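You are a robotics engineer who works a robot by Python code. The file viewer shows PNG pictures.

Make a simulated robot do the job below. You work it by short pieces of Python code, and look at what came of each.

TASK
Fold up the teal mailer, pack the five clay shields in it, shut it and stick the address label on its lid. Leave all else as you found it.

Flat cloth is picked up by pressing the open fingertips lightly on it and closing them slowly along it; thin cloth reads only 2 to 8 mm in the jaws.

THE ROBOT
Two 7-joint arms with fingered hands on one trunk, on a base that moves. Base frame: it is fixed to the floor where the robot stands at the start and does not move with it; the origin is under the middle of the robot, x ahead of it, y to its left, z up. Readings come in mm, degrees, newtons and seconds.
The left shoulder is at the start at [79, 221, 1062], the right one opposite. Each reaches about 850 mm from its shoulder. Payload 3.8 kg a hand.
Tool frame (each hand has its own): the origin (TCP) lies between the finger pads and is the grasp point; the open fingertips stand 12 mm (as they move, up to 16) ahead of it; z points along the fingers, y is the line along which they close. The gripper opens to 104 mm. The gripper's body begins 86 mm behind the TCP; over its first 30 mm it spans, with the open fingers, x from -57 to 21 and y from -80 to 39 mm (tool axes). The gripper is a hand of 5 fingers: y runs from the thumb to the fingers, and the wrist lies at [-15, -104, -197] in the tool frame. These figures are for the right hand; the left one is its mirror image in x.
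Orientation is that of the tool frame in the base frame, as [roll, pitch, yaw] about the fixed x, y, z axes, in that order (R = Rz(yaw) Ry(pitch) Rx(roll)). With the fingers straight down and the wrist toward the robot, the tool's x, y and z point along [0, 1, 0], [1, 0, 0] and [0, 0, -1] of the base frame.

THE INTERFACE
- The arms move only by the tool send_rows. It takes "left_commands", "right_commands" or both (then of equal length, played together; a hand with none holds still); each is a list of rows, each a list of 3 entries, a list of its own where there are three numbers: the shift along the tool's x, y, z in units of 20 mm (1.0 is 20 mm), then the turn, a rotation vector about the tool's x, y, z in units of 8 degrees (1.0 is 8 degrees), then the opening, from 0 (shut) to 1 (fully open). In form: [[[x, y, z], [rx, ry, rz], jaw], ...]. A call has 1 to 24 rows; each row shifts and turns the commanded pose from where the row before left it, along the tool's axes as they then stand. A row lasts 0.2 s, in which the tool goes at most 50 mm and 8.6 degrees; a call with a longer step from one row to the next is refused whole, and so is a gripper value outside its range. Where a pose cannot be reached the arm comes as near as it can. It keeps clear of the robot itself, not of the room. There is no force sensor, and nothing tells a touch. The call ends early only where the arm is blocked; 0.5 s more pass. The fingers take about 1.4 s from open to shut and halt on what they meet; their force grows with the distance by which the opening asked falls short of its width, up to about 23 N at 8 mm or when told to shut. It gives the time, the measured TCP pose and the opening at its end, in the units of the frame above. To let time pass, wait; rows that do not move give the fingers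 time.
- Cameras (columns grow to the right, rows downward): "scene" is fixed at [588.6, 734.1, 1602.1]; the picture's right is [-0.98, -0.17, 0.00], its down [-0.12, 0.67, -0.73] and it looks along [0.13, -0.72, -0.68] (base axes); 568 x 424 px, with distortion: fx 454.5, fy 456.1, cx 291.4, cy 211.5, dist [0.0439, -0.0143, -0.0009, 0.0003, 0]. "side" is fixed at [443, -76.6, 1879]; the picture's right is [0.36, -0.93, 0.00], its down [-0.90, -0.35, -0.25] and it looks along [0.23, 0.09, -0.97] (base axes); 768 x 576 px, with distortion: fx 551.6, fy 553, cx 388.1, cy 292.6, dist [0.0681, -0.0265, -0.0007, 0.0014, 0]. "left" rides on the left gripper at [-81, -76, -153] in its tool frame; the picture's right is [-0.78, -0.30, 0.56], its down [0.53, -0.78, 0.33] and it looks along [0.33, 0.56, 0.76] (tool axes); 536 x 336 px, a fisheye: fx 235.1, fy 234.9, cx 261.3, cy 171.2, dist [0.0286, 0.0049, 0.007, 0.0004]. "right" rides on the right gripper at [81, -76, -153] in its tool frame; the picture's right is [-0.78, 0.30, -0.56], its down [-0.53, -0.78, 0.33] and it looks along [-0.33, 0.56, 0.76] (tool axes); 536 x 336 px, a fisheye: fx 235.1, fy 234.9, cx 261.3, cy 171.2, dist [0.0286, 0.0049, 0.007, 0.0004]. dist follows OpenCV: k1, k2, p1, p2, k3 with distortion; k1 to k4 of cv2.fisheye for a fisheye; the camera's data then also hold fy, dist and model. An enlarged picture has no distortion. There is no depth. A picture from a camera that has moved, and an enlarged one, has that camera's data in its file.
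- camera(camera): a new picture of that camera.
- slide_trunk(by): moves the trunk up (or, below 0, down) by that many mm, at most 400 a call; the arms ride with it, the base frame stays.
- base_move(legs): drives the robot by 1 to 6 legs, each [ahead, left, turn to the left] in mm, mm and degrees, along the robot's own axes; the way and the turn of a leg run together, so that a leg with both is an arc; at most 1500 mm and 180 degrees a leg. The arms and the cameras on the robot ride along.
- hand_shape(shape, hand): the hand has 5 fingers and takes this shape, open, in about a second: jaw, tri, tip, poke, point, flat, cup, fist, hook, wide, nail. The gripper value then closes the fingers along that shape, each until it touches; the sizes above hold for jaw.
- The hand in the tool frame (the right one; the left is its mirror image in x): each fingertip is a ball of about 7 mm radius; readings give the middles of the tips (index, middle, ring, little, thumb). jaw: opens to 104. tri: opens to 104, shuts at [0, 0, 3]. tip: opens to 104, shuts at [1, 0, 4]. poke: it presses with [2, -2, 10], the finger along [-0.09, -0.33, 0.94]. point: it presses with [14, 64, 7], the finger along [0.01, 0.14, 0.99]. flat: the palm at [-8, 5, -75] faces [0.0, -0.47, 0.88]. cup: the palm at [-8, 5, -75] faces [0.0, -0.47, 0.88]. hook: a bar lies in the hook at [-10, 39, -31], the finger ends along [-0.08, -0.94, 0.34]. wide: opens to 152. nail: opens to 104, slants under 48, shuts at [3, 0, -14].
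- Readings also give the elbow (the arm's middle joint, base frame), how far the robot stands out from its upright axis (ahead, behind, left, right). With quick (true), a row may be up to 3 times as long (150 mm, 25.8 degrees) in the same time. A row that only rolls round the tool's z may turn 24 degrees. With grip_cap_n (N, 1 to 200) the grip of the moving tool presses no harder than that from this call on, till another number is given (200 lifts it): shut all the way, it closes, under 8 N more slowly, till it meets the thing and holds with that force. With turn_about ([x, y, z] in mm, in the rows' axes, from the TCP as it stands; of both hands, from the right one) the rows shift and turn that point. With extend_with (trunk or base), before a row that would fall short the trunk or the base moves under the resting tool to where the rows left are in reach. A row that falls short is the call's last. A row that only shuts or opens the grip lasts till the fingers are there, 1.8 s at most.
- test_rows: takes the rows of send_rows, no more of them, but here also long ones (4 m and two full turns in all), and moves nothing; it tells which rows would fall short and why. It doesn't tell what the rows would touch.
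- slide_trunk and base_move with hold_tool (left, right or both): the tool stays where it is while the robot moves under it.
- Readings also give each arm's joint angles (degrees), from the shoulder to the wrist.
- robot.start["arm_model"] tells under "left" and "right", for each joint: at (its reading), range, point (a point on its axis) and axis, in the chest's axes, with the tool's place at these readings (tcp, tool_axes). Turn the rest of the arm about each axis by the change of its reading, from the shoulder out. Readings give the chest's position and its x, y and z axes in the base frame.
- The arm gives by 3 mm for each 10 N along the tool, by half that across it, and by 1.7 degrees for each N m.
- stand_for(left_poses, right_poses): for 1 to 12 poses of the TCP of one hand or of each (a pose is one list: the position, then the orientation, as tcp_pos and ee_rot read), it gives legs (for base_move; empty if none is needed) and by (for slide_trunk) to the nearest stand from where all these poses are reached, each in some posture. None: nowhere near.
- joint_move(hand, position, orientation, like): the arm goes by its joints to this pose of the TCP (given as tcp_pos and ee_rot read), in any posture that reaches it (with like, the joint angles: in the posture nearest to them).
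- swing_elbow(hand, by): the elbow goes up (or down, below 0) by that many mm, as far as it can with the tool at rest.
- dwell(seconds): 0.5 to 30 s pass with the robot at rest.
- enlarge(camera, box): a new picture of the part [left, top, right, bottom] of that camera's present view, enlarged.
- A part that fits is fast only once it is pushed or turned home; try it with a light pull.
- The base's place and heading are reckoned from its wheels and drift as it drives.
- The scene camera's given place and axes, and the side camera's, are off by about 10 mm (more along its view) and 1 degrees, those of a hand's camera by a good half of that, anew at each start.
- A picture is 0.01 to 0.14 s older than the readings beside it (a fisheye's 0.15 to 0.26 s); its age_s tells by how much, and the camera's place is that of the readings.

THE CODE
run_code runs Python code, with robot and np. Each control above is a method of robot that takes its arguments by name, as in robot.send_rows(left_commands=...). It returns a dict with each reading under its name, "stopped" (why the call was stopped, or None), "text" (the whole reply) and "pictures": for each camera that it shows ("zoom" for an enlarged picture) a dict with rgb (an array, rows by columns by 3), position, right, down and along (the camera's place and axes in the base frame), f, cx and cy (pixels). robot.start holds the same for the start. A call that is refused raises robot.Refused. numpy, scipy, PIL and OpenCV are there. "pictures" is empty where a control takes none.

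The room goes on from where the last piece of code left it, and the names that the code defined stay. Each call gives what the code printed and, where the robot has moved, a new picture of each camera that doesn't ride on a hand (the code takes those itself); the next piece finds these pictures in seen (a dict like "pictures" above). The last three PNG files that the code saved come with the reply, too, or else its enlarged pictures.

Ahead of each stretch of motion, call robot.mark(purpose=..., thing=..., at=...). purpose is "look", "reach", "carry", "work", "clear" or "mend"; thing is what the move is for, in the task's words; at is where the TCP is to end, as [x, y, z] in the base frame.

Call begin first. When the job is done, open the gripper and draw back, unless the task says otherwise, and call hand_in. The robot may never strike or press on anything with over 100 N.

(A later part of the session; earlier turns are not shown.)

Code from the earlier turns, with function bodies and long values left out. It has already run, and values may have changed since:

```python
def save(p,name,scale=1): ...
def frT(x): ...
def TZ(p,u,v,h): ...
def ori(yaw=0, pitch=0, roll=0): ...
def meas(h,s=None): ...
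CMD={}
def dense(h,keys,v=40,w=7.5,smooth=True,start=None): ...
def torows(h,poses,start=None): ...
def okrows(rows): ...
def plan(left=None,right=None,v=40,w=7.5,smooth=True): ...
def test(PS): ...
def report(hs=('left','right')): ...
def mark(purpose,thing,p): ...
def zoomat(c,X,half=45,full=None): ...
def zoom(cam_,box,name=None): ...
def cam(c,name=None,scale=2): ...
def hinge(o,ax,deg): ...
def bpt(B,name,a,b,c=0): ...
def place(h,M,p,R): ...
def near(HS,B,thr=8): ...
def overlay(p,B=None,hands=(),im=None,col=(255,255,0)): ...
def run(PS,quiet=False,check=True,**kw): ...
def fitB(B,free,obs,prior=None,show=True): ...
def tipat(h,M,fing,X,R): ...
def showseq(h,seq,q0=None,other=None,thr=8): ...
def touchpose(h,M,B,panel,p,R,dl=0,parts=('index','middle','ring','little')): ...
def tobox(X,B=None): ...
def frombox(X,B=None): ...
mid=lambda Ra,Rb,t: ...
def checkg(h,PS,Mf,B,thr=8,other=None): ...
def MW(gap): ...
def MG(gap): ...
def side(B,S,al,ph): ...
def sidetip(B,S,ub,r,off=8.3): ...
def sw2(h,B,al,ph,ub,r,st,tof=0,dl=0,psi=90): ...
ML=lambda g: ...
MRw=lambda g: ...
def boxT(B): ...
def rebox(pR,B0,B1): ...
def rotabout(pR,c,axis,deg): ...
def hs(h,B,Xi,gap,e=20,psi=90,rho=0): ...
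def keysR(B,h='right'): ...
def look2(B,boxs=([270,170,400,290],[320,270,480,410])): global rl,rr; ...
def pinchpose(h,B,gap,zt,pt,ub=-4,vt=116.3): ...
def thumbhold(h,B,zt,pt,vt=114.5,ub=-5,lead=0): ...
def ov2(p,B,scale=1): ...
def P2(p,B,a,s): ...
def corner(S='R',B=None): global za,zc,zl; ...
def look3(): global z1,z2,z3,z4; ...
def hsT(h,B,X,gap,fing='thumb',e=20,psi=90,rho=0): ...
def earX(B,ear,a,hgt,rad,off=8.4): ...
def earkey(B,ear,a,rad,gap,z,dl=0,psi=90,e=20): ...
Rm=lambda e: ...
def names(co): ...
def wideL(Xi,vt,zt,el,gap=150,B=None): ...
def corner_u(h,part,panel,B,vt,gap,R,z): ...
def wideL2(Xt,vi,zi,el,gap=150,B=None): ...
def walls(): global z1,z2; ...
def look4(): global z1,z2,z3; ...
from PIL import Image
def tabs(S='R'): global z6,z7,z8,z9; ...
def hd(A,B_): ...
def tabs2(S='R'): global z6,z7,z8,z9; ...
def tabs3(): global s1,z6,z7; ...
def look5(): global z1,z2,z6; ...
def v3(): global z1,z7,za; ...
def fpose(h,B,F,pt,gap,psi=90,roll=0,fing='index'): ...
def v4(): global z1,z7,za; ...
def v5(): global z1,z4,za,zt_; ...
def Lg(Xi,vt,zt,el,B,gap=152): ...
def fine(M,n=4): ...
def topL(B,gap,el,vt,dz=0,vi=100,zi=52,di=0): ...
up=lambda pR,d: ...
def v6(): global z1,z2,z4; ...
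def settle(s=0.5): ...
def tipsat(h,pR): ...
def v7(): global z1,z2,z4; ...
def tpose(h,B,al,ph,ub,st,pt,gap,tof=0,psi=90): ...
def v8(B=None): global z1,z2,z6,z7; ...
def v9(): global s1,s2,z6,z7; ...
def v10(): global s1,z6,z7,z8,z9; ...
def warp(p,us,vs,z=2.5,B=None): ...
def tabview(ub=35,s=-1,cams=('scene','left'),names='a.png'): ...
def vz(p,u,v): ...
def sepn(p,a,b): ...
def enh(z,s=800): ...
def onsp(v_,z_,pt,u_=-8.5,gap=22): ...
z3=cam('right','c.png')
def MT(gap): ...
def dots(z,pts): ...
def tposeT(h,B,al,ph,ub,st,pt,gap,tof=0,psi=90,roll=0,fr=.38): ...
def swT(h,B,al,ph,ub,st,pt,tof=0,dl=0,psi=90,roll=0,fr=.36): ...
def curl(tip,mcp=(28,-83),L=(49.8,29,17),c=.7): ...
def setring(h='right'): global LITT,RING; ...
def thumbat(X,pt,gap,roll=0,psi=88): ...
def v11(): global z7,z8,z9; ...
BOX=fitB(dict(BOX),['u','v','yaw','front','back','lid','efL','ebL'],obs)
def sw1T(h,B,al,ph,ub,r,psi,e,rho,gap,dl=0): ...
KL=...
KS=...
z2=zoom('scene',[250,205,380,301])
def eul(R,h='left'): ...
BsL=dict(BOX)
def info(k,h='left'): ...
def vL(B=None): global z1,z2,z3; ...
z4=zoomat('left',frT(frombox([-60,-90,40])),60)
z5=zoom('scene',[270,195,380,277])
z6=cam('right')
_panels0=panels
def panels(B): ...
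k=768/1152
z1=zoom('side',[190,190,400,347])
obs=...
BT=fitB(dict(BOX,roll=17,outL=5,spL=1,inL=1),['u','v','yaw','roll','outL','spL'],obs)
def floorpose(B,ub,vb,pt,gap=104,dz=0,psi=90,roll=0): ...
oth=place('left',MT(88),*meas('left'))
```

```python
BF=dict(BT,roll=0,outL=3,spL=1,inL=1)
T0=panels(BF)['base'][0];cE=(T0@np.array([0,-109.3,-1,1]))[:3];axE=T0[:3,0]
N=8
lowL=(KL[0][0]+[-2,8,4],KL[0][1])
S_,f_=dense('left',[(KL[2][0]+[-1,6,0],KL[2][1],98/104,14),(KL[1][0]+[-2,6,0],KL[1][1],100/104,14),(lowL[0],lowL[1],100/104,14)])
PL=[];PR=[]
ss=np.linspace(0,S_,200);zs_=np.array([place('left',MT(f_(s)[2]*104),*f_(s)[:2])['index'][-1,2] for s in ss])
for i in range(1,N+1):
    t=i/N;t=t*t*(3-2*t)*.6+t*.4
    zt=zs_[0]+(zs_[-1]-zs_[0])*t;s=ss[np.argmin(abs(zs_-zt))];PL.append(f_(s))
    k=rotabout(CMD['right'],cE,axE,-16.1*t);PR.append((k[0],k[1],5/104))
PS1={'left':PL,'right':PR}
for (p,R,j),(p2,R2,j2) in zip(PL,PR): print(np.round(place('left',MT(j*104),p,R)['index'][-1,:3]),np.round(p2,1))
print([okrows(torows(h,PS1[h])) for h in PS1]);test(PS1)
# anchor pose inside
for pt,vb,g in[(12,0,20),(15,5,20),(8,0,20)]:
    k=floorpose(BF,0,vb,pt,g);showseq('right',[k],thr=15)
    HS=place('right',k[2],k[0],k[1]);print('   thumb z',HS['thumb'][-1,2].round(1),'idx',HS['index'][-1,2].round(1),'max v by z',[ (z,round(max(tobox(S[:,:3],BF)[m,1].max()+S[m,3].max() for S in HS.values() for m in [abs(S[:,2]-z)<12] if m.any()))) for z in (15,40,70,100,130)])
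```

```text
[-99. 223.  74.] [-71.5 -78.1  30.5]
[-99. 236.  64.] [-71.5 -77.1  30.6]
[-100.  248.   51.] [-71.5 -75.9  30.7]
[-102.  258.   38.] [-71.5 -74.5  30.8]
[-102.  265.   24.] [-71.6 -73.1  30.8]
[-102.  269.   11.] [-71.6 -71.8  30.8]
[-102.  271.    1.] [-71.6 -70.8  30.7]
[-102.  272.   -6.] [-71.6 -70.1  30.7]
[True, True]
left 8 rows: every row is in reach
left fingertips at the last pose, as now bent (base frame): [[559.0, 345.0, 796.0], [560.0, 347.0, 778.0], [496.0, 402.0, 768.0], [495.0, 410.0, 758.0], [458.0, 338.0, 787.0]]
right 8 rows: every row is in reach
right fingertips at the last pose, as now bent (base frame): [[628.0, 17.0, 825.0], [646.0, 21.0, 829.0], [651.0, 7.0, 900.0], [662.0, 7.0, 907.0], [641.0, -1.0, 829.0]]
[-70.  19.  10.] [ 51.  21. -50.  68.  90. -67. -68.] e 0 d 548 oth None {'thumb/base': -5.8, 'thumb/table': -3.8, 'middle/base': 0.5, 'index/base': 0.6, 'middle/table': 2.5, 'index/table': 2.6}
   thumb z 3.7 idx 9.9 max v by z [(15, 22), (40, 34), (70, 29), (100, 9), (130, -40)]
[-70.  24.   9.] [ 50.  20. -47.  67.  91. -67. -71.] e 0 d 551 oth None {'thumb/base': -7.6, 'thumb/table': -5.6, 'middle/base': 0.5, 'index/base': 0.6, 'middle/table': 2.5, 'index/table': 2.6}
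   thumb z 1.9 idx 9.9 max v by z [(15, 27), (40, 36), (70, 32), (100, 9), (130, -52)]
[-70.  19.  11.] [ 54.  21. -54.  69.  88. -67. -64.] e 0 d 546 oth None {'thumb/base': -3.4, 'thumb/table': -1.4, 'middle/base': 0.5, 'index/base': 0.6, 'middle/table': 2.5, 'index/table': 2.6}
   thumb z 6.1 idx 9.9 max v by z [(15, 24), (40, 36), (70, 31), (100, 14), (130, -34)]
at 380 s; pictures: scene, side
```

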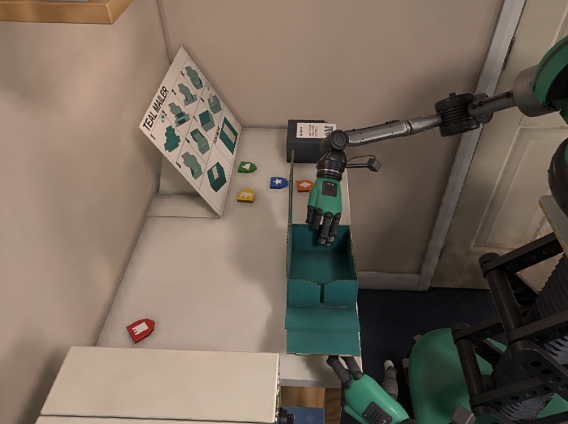

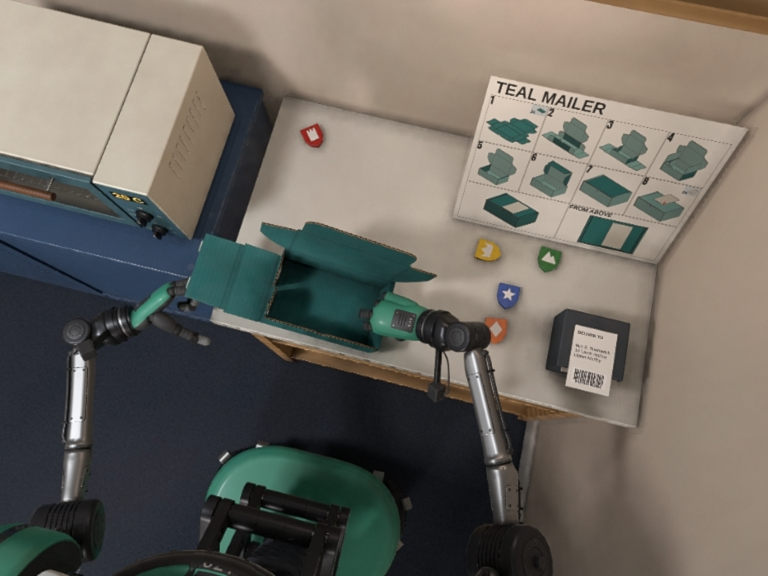

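```python
mark('mend','teal mailer',PR[-1][0])
run(PS1,grip_cap_n=200)
setring('right')
for pt,vb,g in[(0,3,50),(0,8,60),(0,0,40)]:
    k=floorpose(BF,0,vb,pt,g);showseq('right',[k],thr=15)
    HS=place('right',k[2],k[0],k[1]);print('   thumb z',HS['thumb'][-1,2].round(1),'idx',HS['index'][-1,2].round(1),'max v by z',[ (z,round(max(tobox(S[:,:3],BF)[m,1].max()+S[m,3].max() for S in HS.values() for m in [abs(S[:,2]-z)<12] if m.any()))) for z in (15,40,70,100,130)])
z1=zoom('side',[190,190,400,347]);Image.fromarray(overlay(z1,BF)).resize((1152,864),Image.LANCZOS).save('a.png')
```

```text
left tcp [-158.6  279.2  -13. ] err [-0.   1.6  0.9] rot err [0.  0.  0.1] gap 100.3 q [  6.  16.  21.  69. 103. -79. -18.] elbow [-532.  338.  108.]
   tips [[-102.6, 272.8, -5.5], [-102.3, 274.2, -22.7], [-165.2, 337.9, -32.1], [-164.5, 344.9, -42.6], [-216.4, 279.0, -13.7]]
right tcp [-69.8 -70.4  31.8] err [ 1.8 -0.2  1.1] rot err [ 0.1 -0.3 -0.3] gap 8.8 q [ 50.  36. -50.  86.  81. -67. -64.] elbow [-372. -349.  219.]
   tips [[-78.6, -61.5, 27.5], [-60.9, -60.0, 29.1], [-56.2, -75.4, 99.6], [-45.7, -75.1, 107.6], [-68.4, -81.5, 29.3]]
[-70.   7.  14.] [ 59.  22. -60.  70.  84. -68. -58.] e 0 d 542 oth None {'middle/base': 0.5, 'index/base': 0.7, 'thumb/base': 1.8, 'middle/table': 2.5, 'index/table': 2.7, 'thumb/table': 3.8}
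   thumb z 11.3 idx 10.0 max v by z [(15, 26), (40, 38), (70, 32), (100, 15), (130, -24)]
[-70.   7.  14.] [ 59.  22. -60.  70.  84. -68. -58.] e 0 d 542 oth None {'middle/base': 0.5, 'index/base': 0.8, 'thumb/base': 1.9, 'middle/table': 2.5, 'index/table': 2.8, 'thumb/table': 3.9}
   thumb z 11.4 idx 10.1 max v by z [(15, 29), (40, 39), (70, 35), (100, 15), (130, -24)]
[-70.   9.  14.] [ 59.  22. -60.  70.  84. -68. -58.] e 0 d 543 oth None {'middle/base': 0.5, 'index/base': 0.7, 'thumb/base': 1.7, 'middle/table': 2.5, 'index/table': 2.7, 'thumb/table': 3.7}
   thumb z 11.2 idx 10.0 max v by z [(15, 24), (40, 37), (70, 31), (100, 16), (130, -22)]
at 382 s; pictures: scene, side, a.png
```

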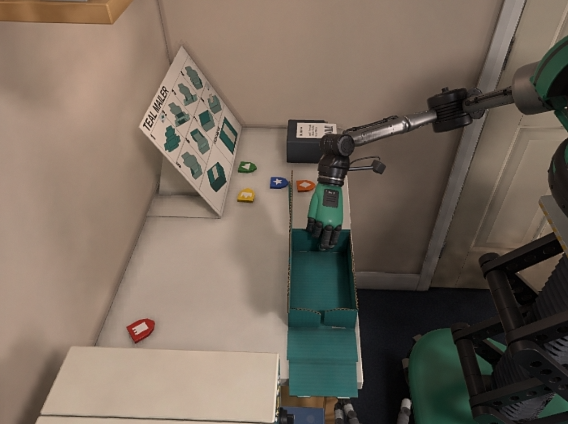

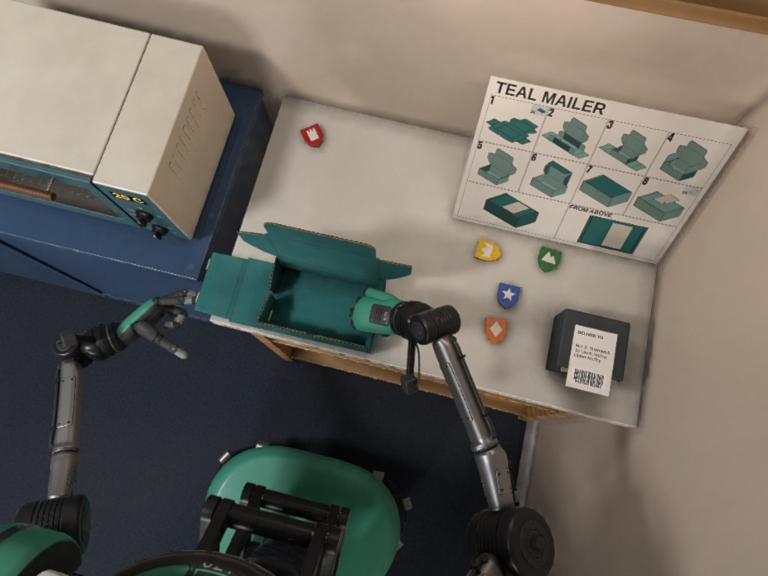

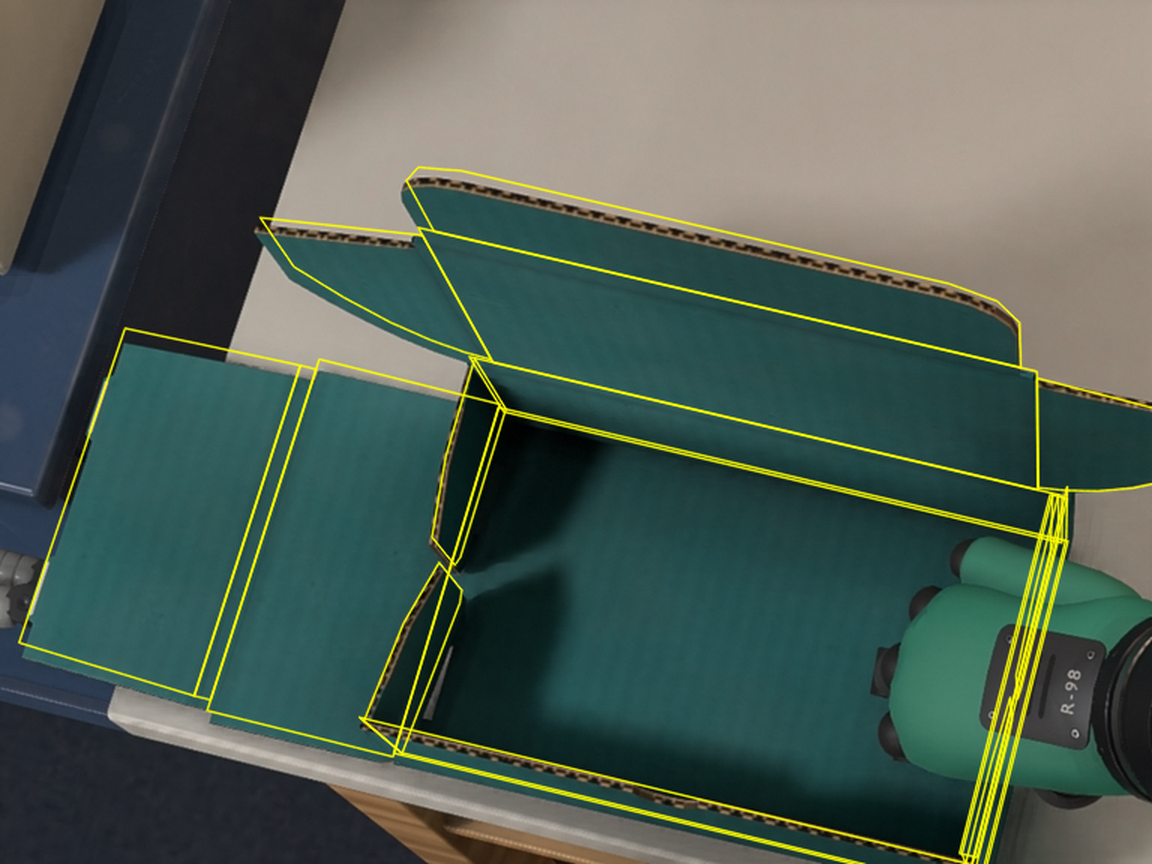

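```python
k=768/1152
obs=[(z1,'inL',61,247.5,121*k,342*k),(z1,'outL',68,176.5,315*k,372*k),(z1,'outL',-68,176.5,207*k,722*k),(z1,'inL',-61,247.5,21*k,656*k),(z1,'front',-133.2,106,361*k,727*k),(z1,'lid',263.5,-97.5,1037*k,372*k)]
BOX=fitB(BF,['u','v','yaw'],obs)
kA=floorpose(BOX,2,-12,1,24)
c=CMD['right']
keys=[(c[0]+[0,0,3],c[1],24/104,3),(c[0]+[0,0,46],c[1],24/104,30),(c[0]+[0,12,60],kA[1],24/104,25),(kA[0]+[0,-30,72],kA[1],24/104,30),(kA[0]+[0,-3,40],kA[1],24/104,30),(kA[0]+[0,0,6],kA[1],24/104,22),(kA[0]+[0,0,-6],kA[1],24/104,6)]
PS2=plan(right=keys)
for p,R,j in PS2['right']: print(np.round(p),round(j*104),end='; ')
checkg('right',PS2,lambda j:fine(MT(j*104),2),BOX)
mark('reach','teal mailer floor',kA[0])
run(PS2)
```

```text
{'u': -63.3, 'v': 35.1, 'yaw': 1.0} res [ 0.2 -0.4  0.5 -0.8  0.5  0.2 -0.7  0.3 -0.4  1.  -0.1 -0.3]
[-72. -70.  31.] 13; [-72. -70.  35.] 24; [-72. -70.  67.] 24; [-72. -68.  85.] 24; [-72. -56.  91.] 24; [-70. -27.  86.] 24; [-70.  -6.  67.] 24; [-70.   2.  44.] 24; [-70.   4.  23.] 24; [-70.   4.  13.] 24; [-70.   4.   8.] 24; [-70.   4.   7.] 24; right 12 rows {'middle/base': (-5.5, 11), 'index/base': (-5.4, 11), 'thumb/base': (-5.2, 11), 'middle/table': (-3.5, 11), 'index/table': (-3.4, 11), 'thumb/table': (-3.2, 11), 'ring/spR': (-2.6, 0), 'ring/inR': (-2.6, 0), 'ring/outR': (0.2, 0), 'index/inR': (2.1, 0), 'middle/inR': (2.2, 0), 'thumb/outR': (3.0, 0), 'thumb/efR': (5.5, 0), 'index/efR': (5.6, 0), 'middle/efR': (6.3, 0), 'middle/ebR': (6.4, 0), 'little/spR': (6.7, 0), 'little/inR': (6.7, 0)}
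right tcp [-68.9   3.8  15.7] err [ 0.8 -0.1  8.2] rot err [-0.4 -0.2  0. ] gap 25.3 q [ 56.  21. -55.  70.  82. -71. -60.] elbow [-331. -280.  220.]
   tips [[-78.2, 22.7, 11.4], [-60.2, 23.2, 11.5], [-44.0, -3.5, 71.7], [-32.3, -4.6, 78.5], [-69.6, -17.6, 12.5]]
at 385 s; pictures: scene, side
```

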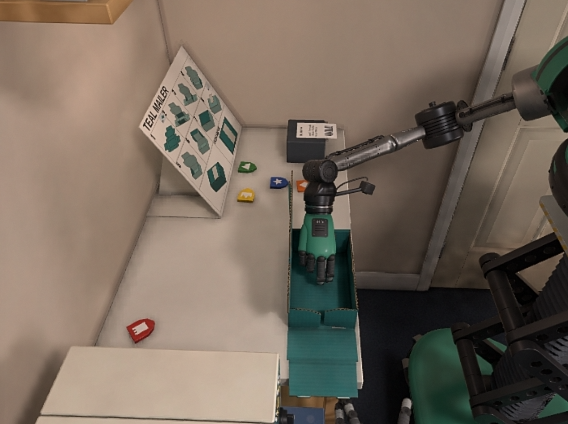

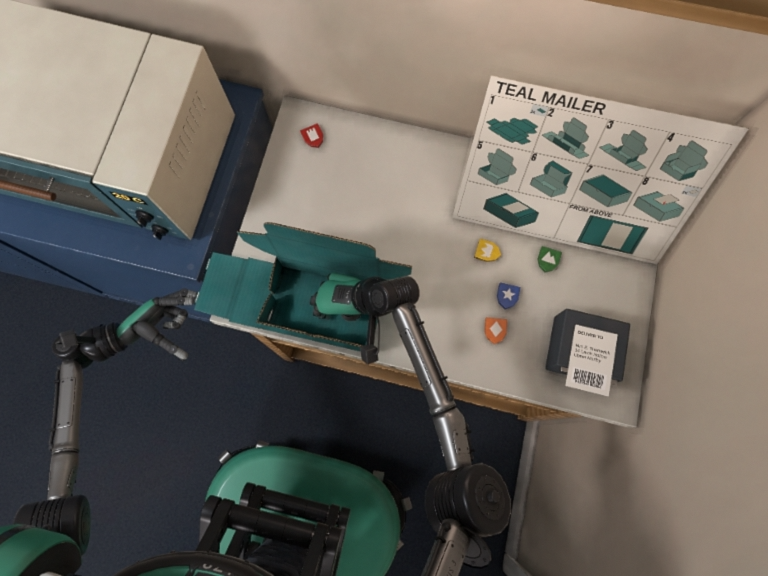

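```python
BOX.update(outL=0,spL=0,inL=0)
KL2=[rebox(k[:2],BsL,BOX)+(k[2],side(BOX,'L',k[3]['outL'],k[3]['spL']+k[3]['inL']),k[4]) for k in KL]
oth=place('right',MT(25),*meas('right'))
showseq('left',KL2[1:],other=oth,thr=12)
keys=[(k[0]+[3,-1.5,-1.5],k[1],k[4]/104,14) for k in KL2[1:5]]
PSa=plan(left=keys)
for p,R,j in PSa['left']: print(np.round(place('left',MT(j*104),p,R)['index'][-1,:3]),end=' ')
mark('work','teal mailer left side wall',keys[-1][0])
run(PSa);settle()
vL(side(BOX,'L',57,39))
```

```text
[-172.  269.   18.] [ -3.  17.  20.  85. 104. -72. -11.] e 0 d 499 oth 202 {'index/inL': 0.0}
[-167.  253.   40.] [ -4.  17.  19.  90. 103. -70. -16.] e 0 d 481 oth 183 {'index/inL': 0.0}
[-153.  228.   53.] [ -0.  15.  17.  89. 106. -71. -35.] e 0 d 483 oth 156 {'index/inL': 0.0, 'middle/inL': 10.2}
[-127.  204.   63.] [  8.  15.  13.  83. 108. -75. -57.] e 0 d 504 oth 129 {'index/inL': -0.0, 'middle/inL': 4.7}
[-102.  177.   74.] [ 16.  17.   6.  79. 108. -78. -74.] e 0 d 517 oth 102 {'index/inL': -0.0, 'middle/inL': 1.9}
[-106.  270.    2.] [-111.  267.   15.] [-112.  262.   27.] [-112.  253.   43.] [-110.  243.   56.] [-109.  231.   67.] [-108.  219.   76.] [-107.  208.   83.] [-105.  198.   89.] [-103.  189.   93.] [-101.  185.   94.] left tcp [-121.6  202.3   64.1] err [ 2.4 -0.1  2.6] rot err [ 0.   0.  -0.1] gap 72.4 q [ 10.  12.  15.  82. 105. -78. -56.] elbow [-510.  314.  105.]
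   tips [[-96.5, 183.7, 98.2], [-85.6, 189.9, 86.7], [-113.6, 263.7, 68.8], [-106.0, 272.8, 65.0], [-150.9, 212.2, 32.7]]
at 389 s; pictures: scene, side, a.png, b.png, c.png
```

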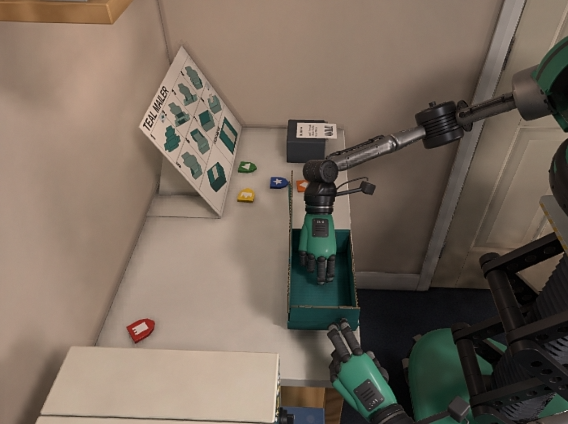

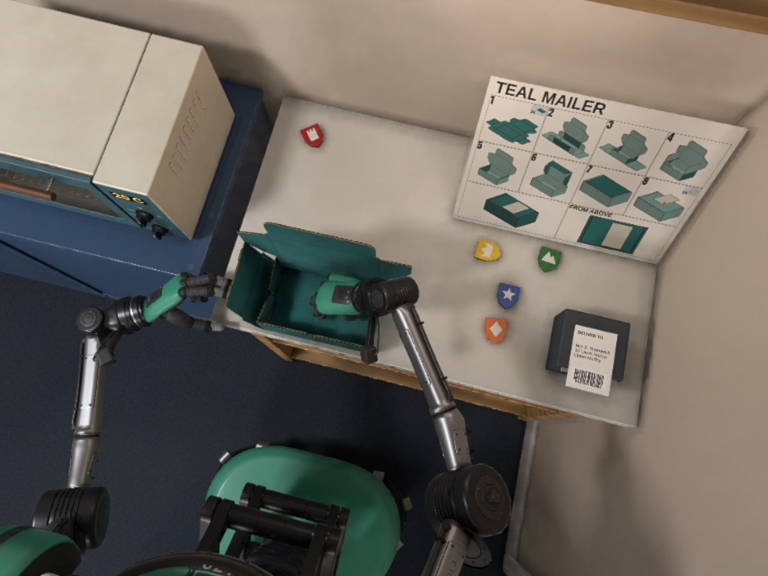

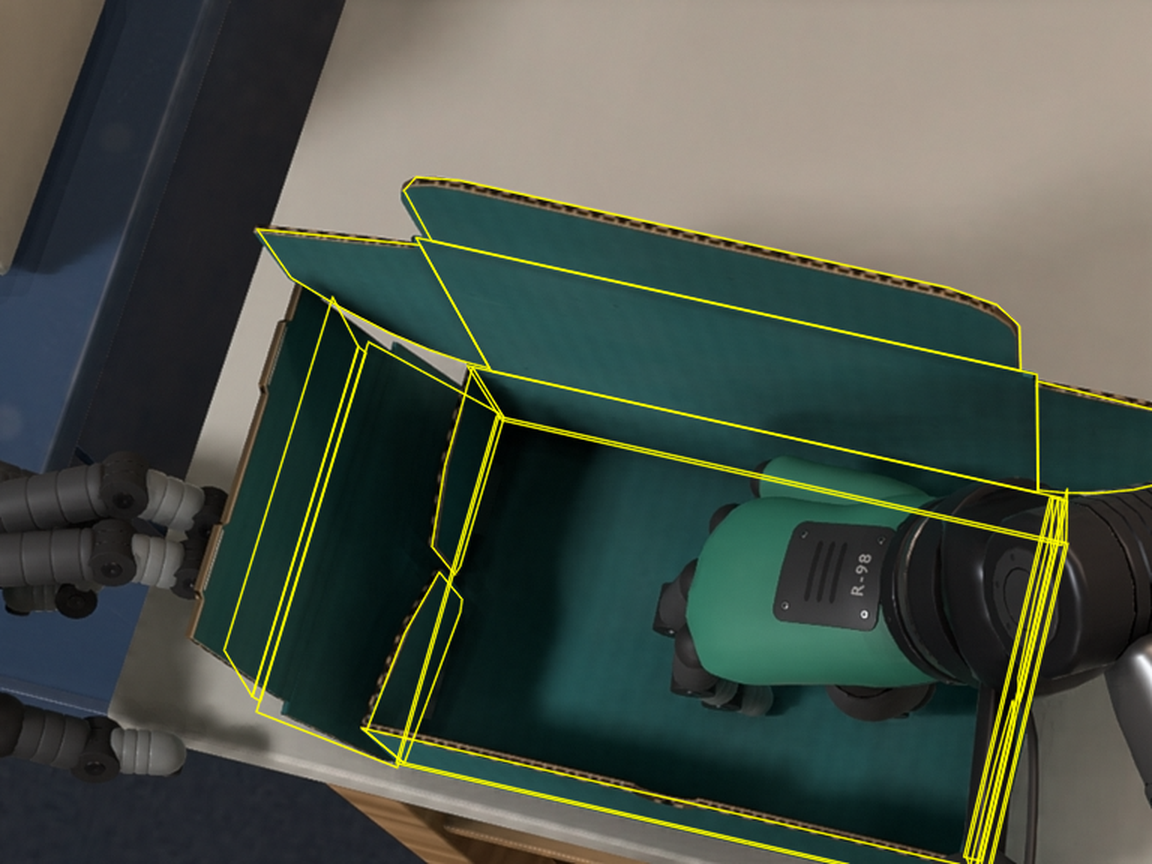

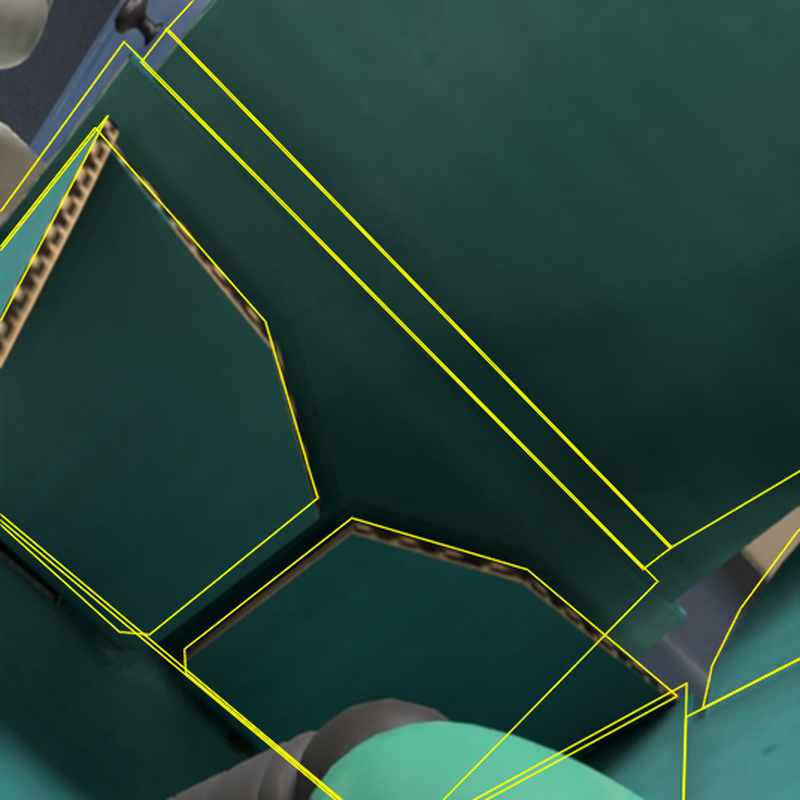

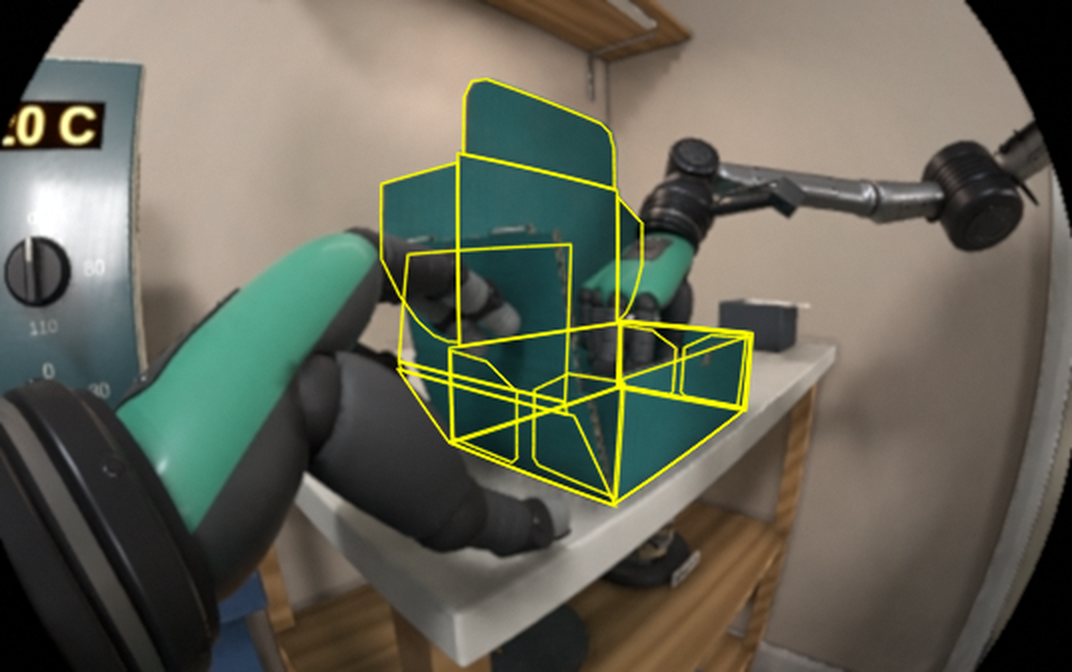

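```python
k=768/1152
obs=[(z1,'inL',-61,247.5,191*k,637*k),(z1,'outL',68,176.5,393*k,343*k),(z1,'outL',-68,176.5,283*k,714*k)]
Bx=fitB(side(BOX,'L',60,20),['outL','spL','inL'],obs,prior={'spL':10,'inL':10})
z2=zoomat('scene',frT(bpt(Bx,'inL',62,235)),16);Image.fromarray(np.hstack([np.array(enh(z2,600)),np.array(Image.fromarray(overlay(z2,Bx)).resize((600,600)))])).save('a.png')
z3=zoomat('left',frT(bpt(Bx,'inL',62,235)),30);enh(z3,700).save('b.png')
z4=zoomat('right',frT(bpt(Bx,'inL',62,235)),35);enh(z4,700).save('c.png')
print(info((*meas('left'),fine(MT(72)),Bx)))
```

```text
{'outL': 67.8, 'spL': 5.3, 'inL': 5.6} res [-0.1  0.8  0.2 -0.1 -0.4  0.3]
Traceback (most recent call last):
  File "code330", line 4, in <module>
    z2=zoomat('scene',frT(bpt(Bx,'inL',62,235)),16);Image.fromarray(np.hstack([np.array(enh(z2,600)),np.array(Image.fromarray(overlay(z2,Bx)).resize((600,600)))])).save('a.png')
                                                                    ~~~~~~~~~^^^^^^^^^^^^^^^^^^^^^^^^^^^^^^^^^^^^^^^^^^^^^^^^^^^^^^^^^^^^^^^^^^^^^^^^^^^^^^^^^^^^^
ValueError: all the input array dimensions except for the concatenation axis must match exactly, but along dimension 0, the array at index 0 has size 444 and the array at index 1 has size 600
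at 389 s; pictures: 1591_zoom.png
```

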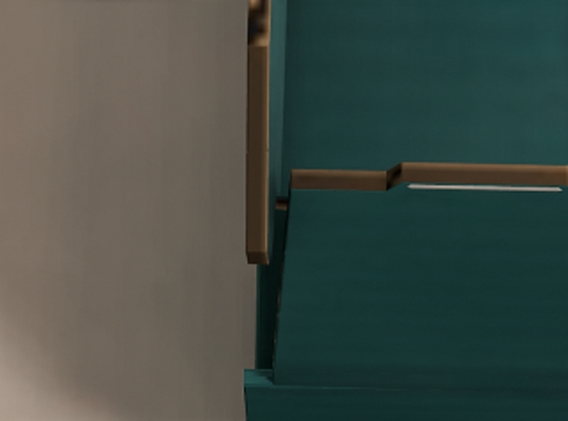

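```python
def ub(p,u,v,h,B=None): return np.round(tobox(TZ(p,u,v,h),B)[0],1)
zf=bpt(Bx,'inL',61,247.5)[2];zsp=bpt(Bx,'inL',64,182.5)[2]
print('free',ub(z2,290,188,zf),'spine',ub(z2,274,384,zsp),'outer',ub(z2,245,372,63),'backtop',ub(z2,287,203,68),ub(z2,275,203,68),'wing',ub(z2,269,253,171),ub(z2,247,253,171),ub(z2,269,45,191))
z3=zoomat('scene',frT(bpt(Bx,'inL',-62,215)),16);save(z3,'a.png',1.5)
z4=zoomat('right',frT(frombox([-62,106,68])),22);enh(z4,700).save('b.png')
z5=zoomat('right',frT(frombox([62,106,68])),22);enh(z5,700).save('c.png')
```

```text
free [ 61.  150.  133.9] spine [ 63.8 138.2  70.2] outer [ 68.1 131.6  63. ] backtop [ 62.8 106.   68. ] [ 64.6 106.   68. ] wing [ 62.5 186.  171. ] [ 65.3 186.  171. ] [ 62.9 169.1 191. ]
at 389 s; pictures: a.png, b.png, c.png
```

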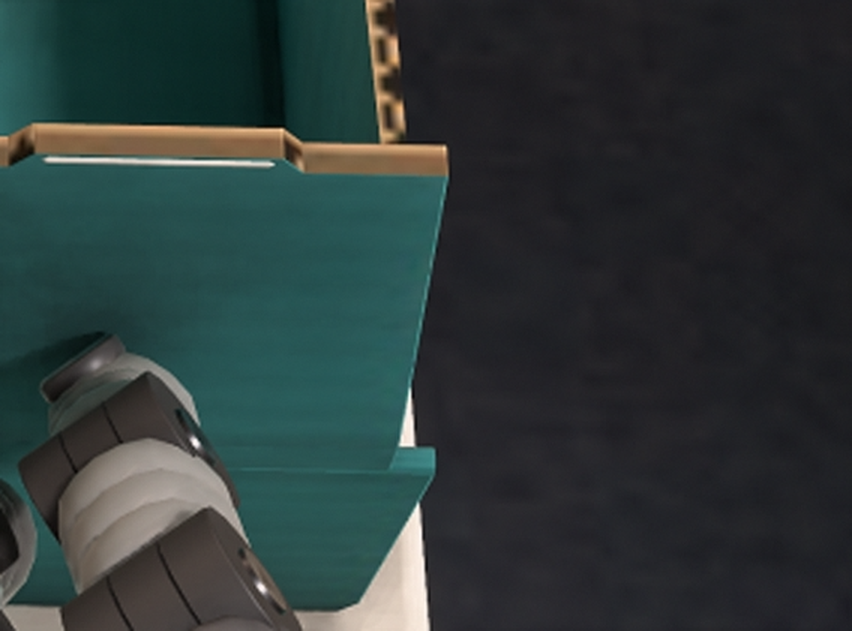

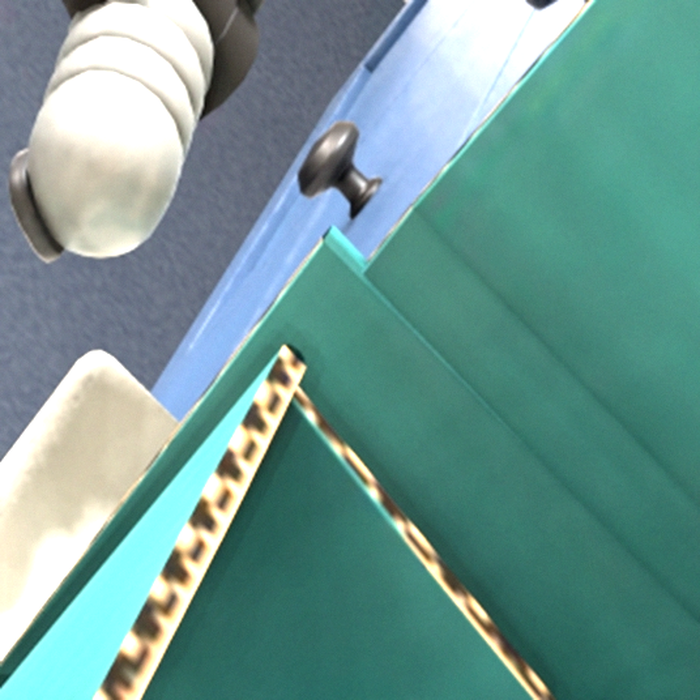

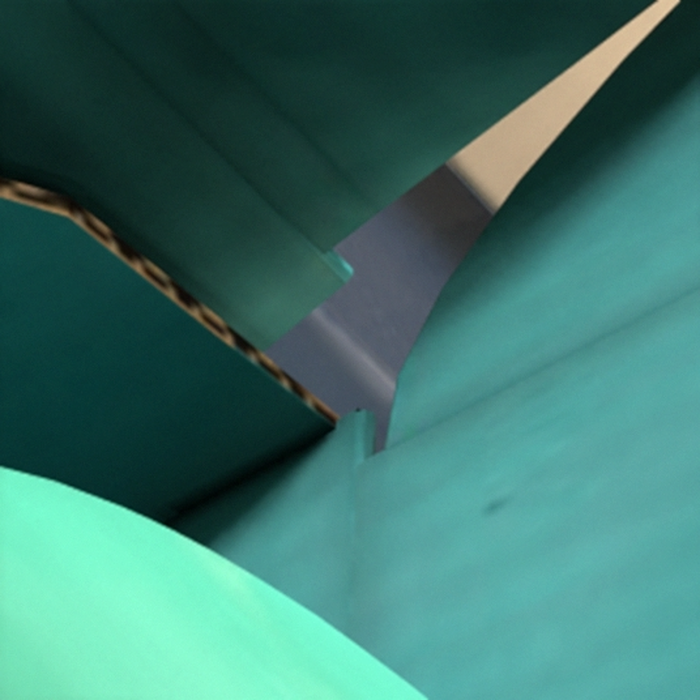

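```python
setring('left')
print(info((*meas('left'),fine(MT(72)),Bx)))
def sw2(h,B,al,ph,ub,r,R,gap,dl=0):
    S=h[0].upper();Bx=side(B,S,al,ph);M=fine(MT(gap),2)
    p,R=tipat(h,M,'index',sidetip(Bx,S,ub,r),R)
    return touchpose(h,M,Bx,'in'+S,p,R,dl,('index','middle'))+(M,Bx,gap)
Kc=swT('left',BOX,90,72,-12,55,48,3,0,79,6)
Kd=swT('left',BOX,89,94,-12,54,35,0,0,79,8)
Ke=swT('left',BOX,88.5,118,-11,53,21,0,0,80,10)
Kf=swT('left',BOX,88.5,135,-10,49,14,0,0,82,10)
Ka=sw2('left',BOX,86,16,-32,32,KL2[5][1],60)
Kb=sw2('left',BOX,90,42,-25,34,mid(KL2[5][1],Kc[1],.55),52)
seq=[Ka,Kb,Kc,Kd,Ke,Kf]
for k in seq: print(k[3]['outL'],round(k[3]['spL']+k[3]['inL']),round(k[4]),info(k))
showseq('left',seq,other=oth,thr=6);
print(np.round(Ke[1],2),np.round(KS[2][1],2))
```

```text
[('i', -33, 29, np.float64(-0.2)), ('m', -20, 20, np.float64(7.5)), ('t', -85, 56, np.float64(44.2))]
86 16 60 [('i', -32, 32, np.float64(-0.2)), ('m', -16, 26, np.float64(4.0)), ('t', -53, 49, np.float64(32.3))]
90 42 52 [('i', -25, 34, np.float64(-0.2)), ('m', -8, 30, np.float64(2.2)), ('t', -31, 53, np.float64(15.0))]
90 72 34 [('i', -18, 25, np.float64(0.1)), ('m', 0, 23, np.float64(2.7)), ('t', -12, 55, np.float64(2.8))]
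89 94 36 [('i', -16, 32, np.float64(0.0)), ('m', 1, 28, np.float64(2.2)), ('t', -12, 54, np.float64(-0.2))]
88.5 118 31 [('i', -14, 32, np.float64(0.1)), ('m', 3, 28, np.float64(1.3)), ('t', -11, 53, np.float64(-0.2))]
88.5 135 27 [('i', -14, 33, np.float64(0.1)), ('m', 3, 29, np.float64(0.5)), ('t', -10, 49, np.float64(-0.2))]
[-105.  171.   79.] [ 15.  17.   6.  81. 108. -77. -73.] e 0 d 511 oth 99 {'index/inL': 0.0, 'middle/inL': 4.2}
[-89. 148.  82.] [ 20.  19.  -1.  79. 106. -77. -82.] e 0 d 516 oth 75 {'index/inL': 0.0, 'middle/inL': 2.4}
[-76. 139.  76.] [ 25.  20.  -6.  76. 105. -78. -91.] e 0 d 525 oth 62 {'index/inL': 0.3, 'middle/inL': 2.9, 'thumb/outL': 3.0}
[-76. 133.  72.] [ 26.  27. -14.  85.  97. -70. -81.] e 0 d 498 oth 50 {'thumb/outL': -0.0, 'index/inL': 0.2, 'middle/inL': 2.4}
[-74. 132.  65.] [ 32.  34. -26.  91.  89. -64. -70.] e 0 d 479 oth 41 {'thumb/outL': -0.0, 'index/inL': 0.3, 'middle/inL': 1.5}
[-74. 132.  58.] [ 38.  38. -35.  91.  86. -63. -65.] e 0 d 478 oth 36 {'thumb/outL': -0.0, 'index/inL': 0.3, 'middle/inL': 0.7}
[[ 1.   0.1  0.2]
 [ 0.2 -0.9 -0.3]
 [ 0.2  0.3 -0.9]] [[ 1.  -0.   0.2]
 [ 0.  -0.9 -0.4]
 [ 0.2  0.4 -0.9]]
at 389 s; pictures: none, as the robot has not moved
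```

```python
off=np.array([0,0,-2.])
keys=[(k[0]+off,k[1],k[4]/104,9) for k in (Ka,)]
PSa=plan(left=keys)
mark('work','teal mailer left side wall',keys[-1][0])
run(PSa);settle()
z1=zoom('side',[190,190,400,347]);Image.fromarray(overlay(z1,Ka[3])).resize((1152,864),Image.LANCZOS).save('a.png')
z2=zoomat('scene',frT(frombox([50,105,100])),24);enh(z2,800).save('b.png')
z5=zoomat('right',frT(frombox([0,106,68])),55);Image.fromarray(overlay(z5,Ka[3])).resize((800,800)).save('c.png')
```

```text
left tcp [-103.4  172.2   78.1] err [1.3 1.1 1.5] rot err [-0. -0. -0.] gap 59.8 q [ 16.  12.  10.  80. 102. -82. -73.] elbow [-480.  313.  109.]
   tips [[-95.5, 150.4, 106.6], [-80.1, 154.9, 102.8], [-91.8, 230.5, 95.9], [-82.5, 238.9, 96.3], [-117.6, 186.2, 46.1]]
at 391 s; pictures: scene, side, a.png, b.png, c.png
```

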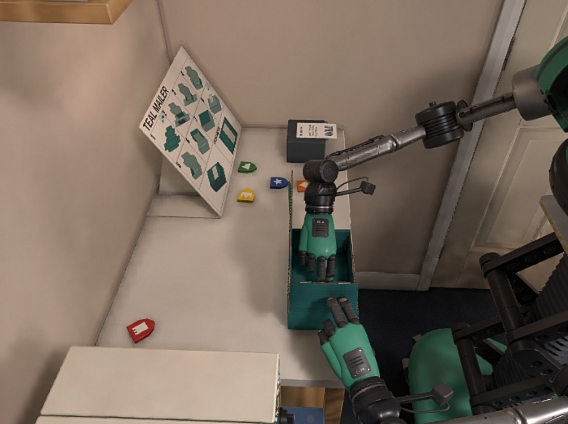

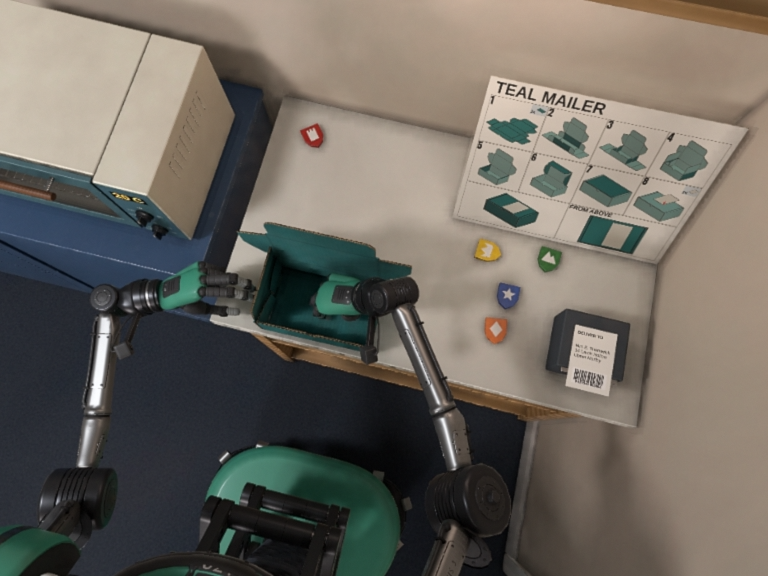

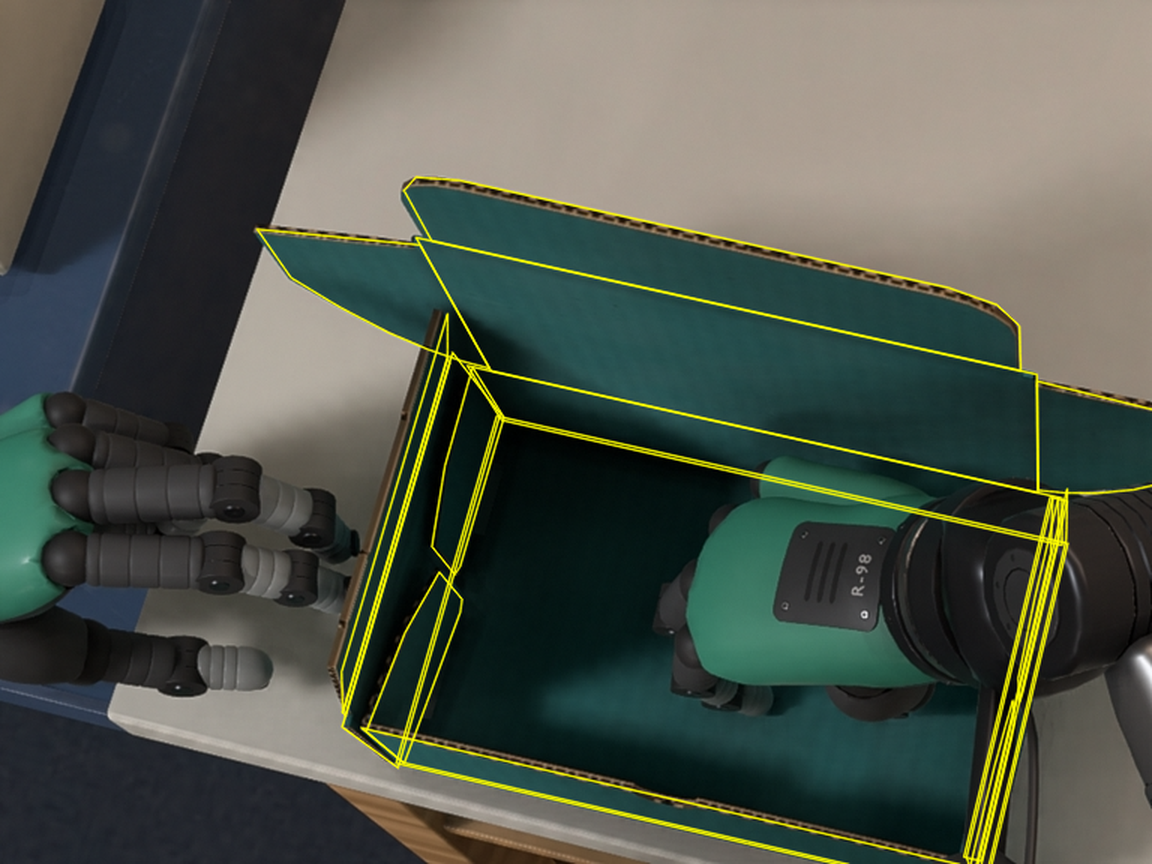

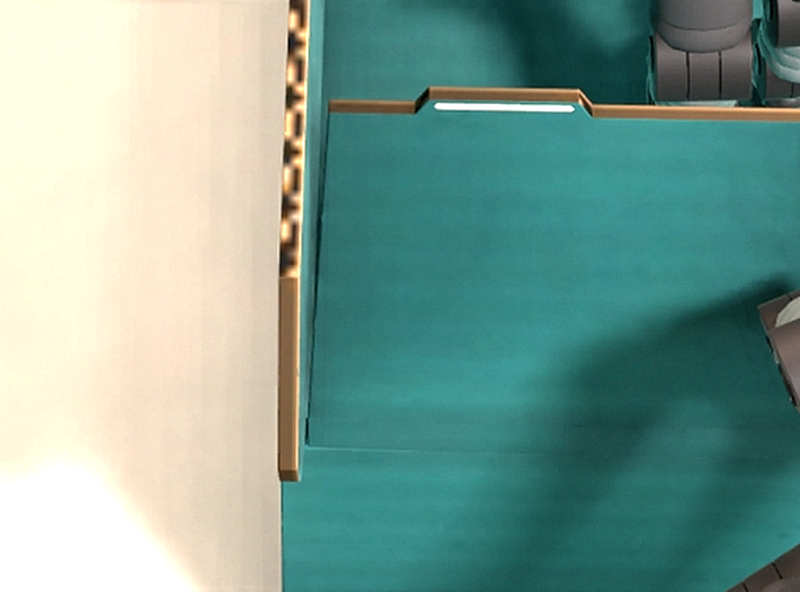

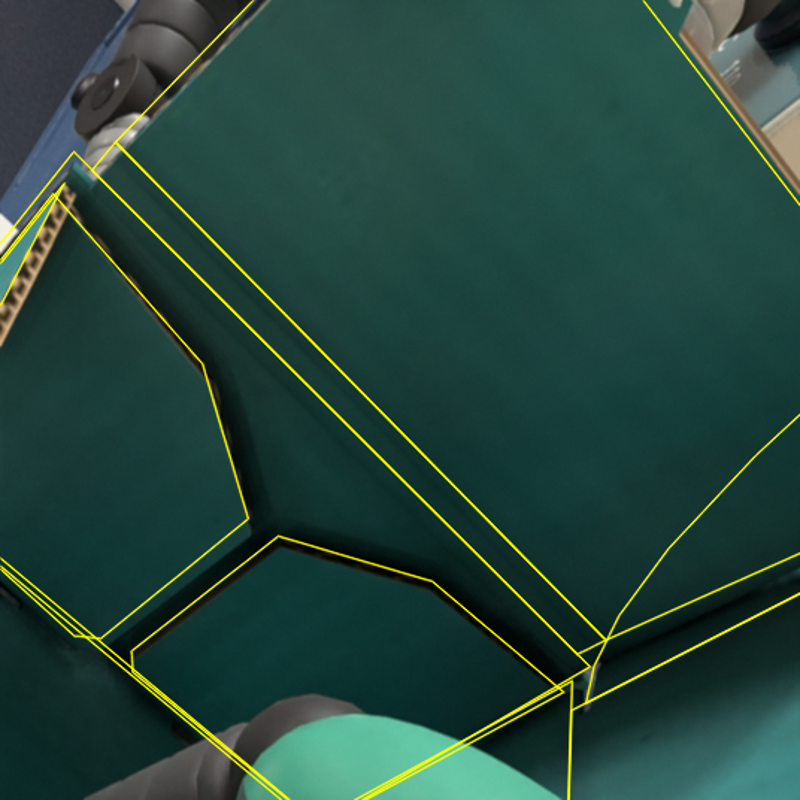

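```python
off=np.array([-1,-0.5,-1.5])
Kc=swT('left',BOX,90,72,-12,55,49,4,0,79,6);Kd=swT('left',BOX,89.5,96,-12,54,35,0,0,79,8)
keys=[(k[0]+off,k[1],k[4]/104,8) for k in (Kb,Kc,Kd)]
PSa=plan(left=keys,w=5)
print([info(k) for k in (Kc,Kd)],len(PSa['left']))
mark('work','teal mailer left inner wall',keys[-1][0])
run(PSa);settle()
def vL2(B):
    global z1,z2,z5
    z1=zoom('side',[230,215,350,305]);Image.fromarray(overlay(z1,B)).resize((1024,768),Image.LANCZOS).save('a.png')
    z2=zoomat('scene',frT(frombox([0,85,60])),42);Image.fromarray(overlay(z2,B)).resize((1024,760),Image.LANCZOS).save('b.png')
    z5=zoomat('right',frT(frombox([-20,95,50])),55);Image.fromarray(overlay(z5,B)).resize((800,800),Image.LANCZOS).save('c.png')
vL2(Kd[3]);report(('right',))
```

```text
[[('i', -18, 22, np.float64(0.0)), ('m', -1, 20, np.float64(2.7)), ('t', -12, 55, np.float64(3.8))], [('i', -16, 29, np.float64(0.1)), ('m', 1, 26, np.float64(2.1)), ('t', -12, 54, np.float64(-0.2))]] 10
left tcp [-76.6 134.   71.7] err [0.1 1.3 2.1] rot err [-0.1 -0.1 -0.2] gap 34.2 q [ 24.  16.  -2.  84.  85. -80. -82.] elbow [-440.  324.  128.]
   tips [[-81.9, 108.1, 82.2], [-64.4, 115.2, 82.7], [-65.9, 174.8, 116.8], [-56.4, 181.0, 122.7], [-77.8, 152.5, 54.6]]
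right tcp [-70.4   2.3  13.9] err [-0.7 -1.6  6.4] rot err [-0.5 -0.2 -0.2] gap 27.1 q [ 56.  21. -55.  70.  81. -71. -60.] elbow [-332. -279.  218.]
   tips [[-79.6, 20.2, 9.7], [-61.6, 21.6, 9.7], [-45.5, -5.0, 69.9], [-33.8, -6.2, 76.8], [-69.7, -17.5, 11.8]]
at 394 s; pictures: scene, side, a.png, b.png, c.png
```

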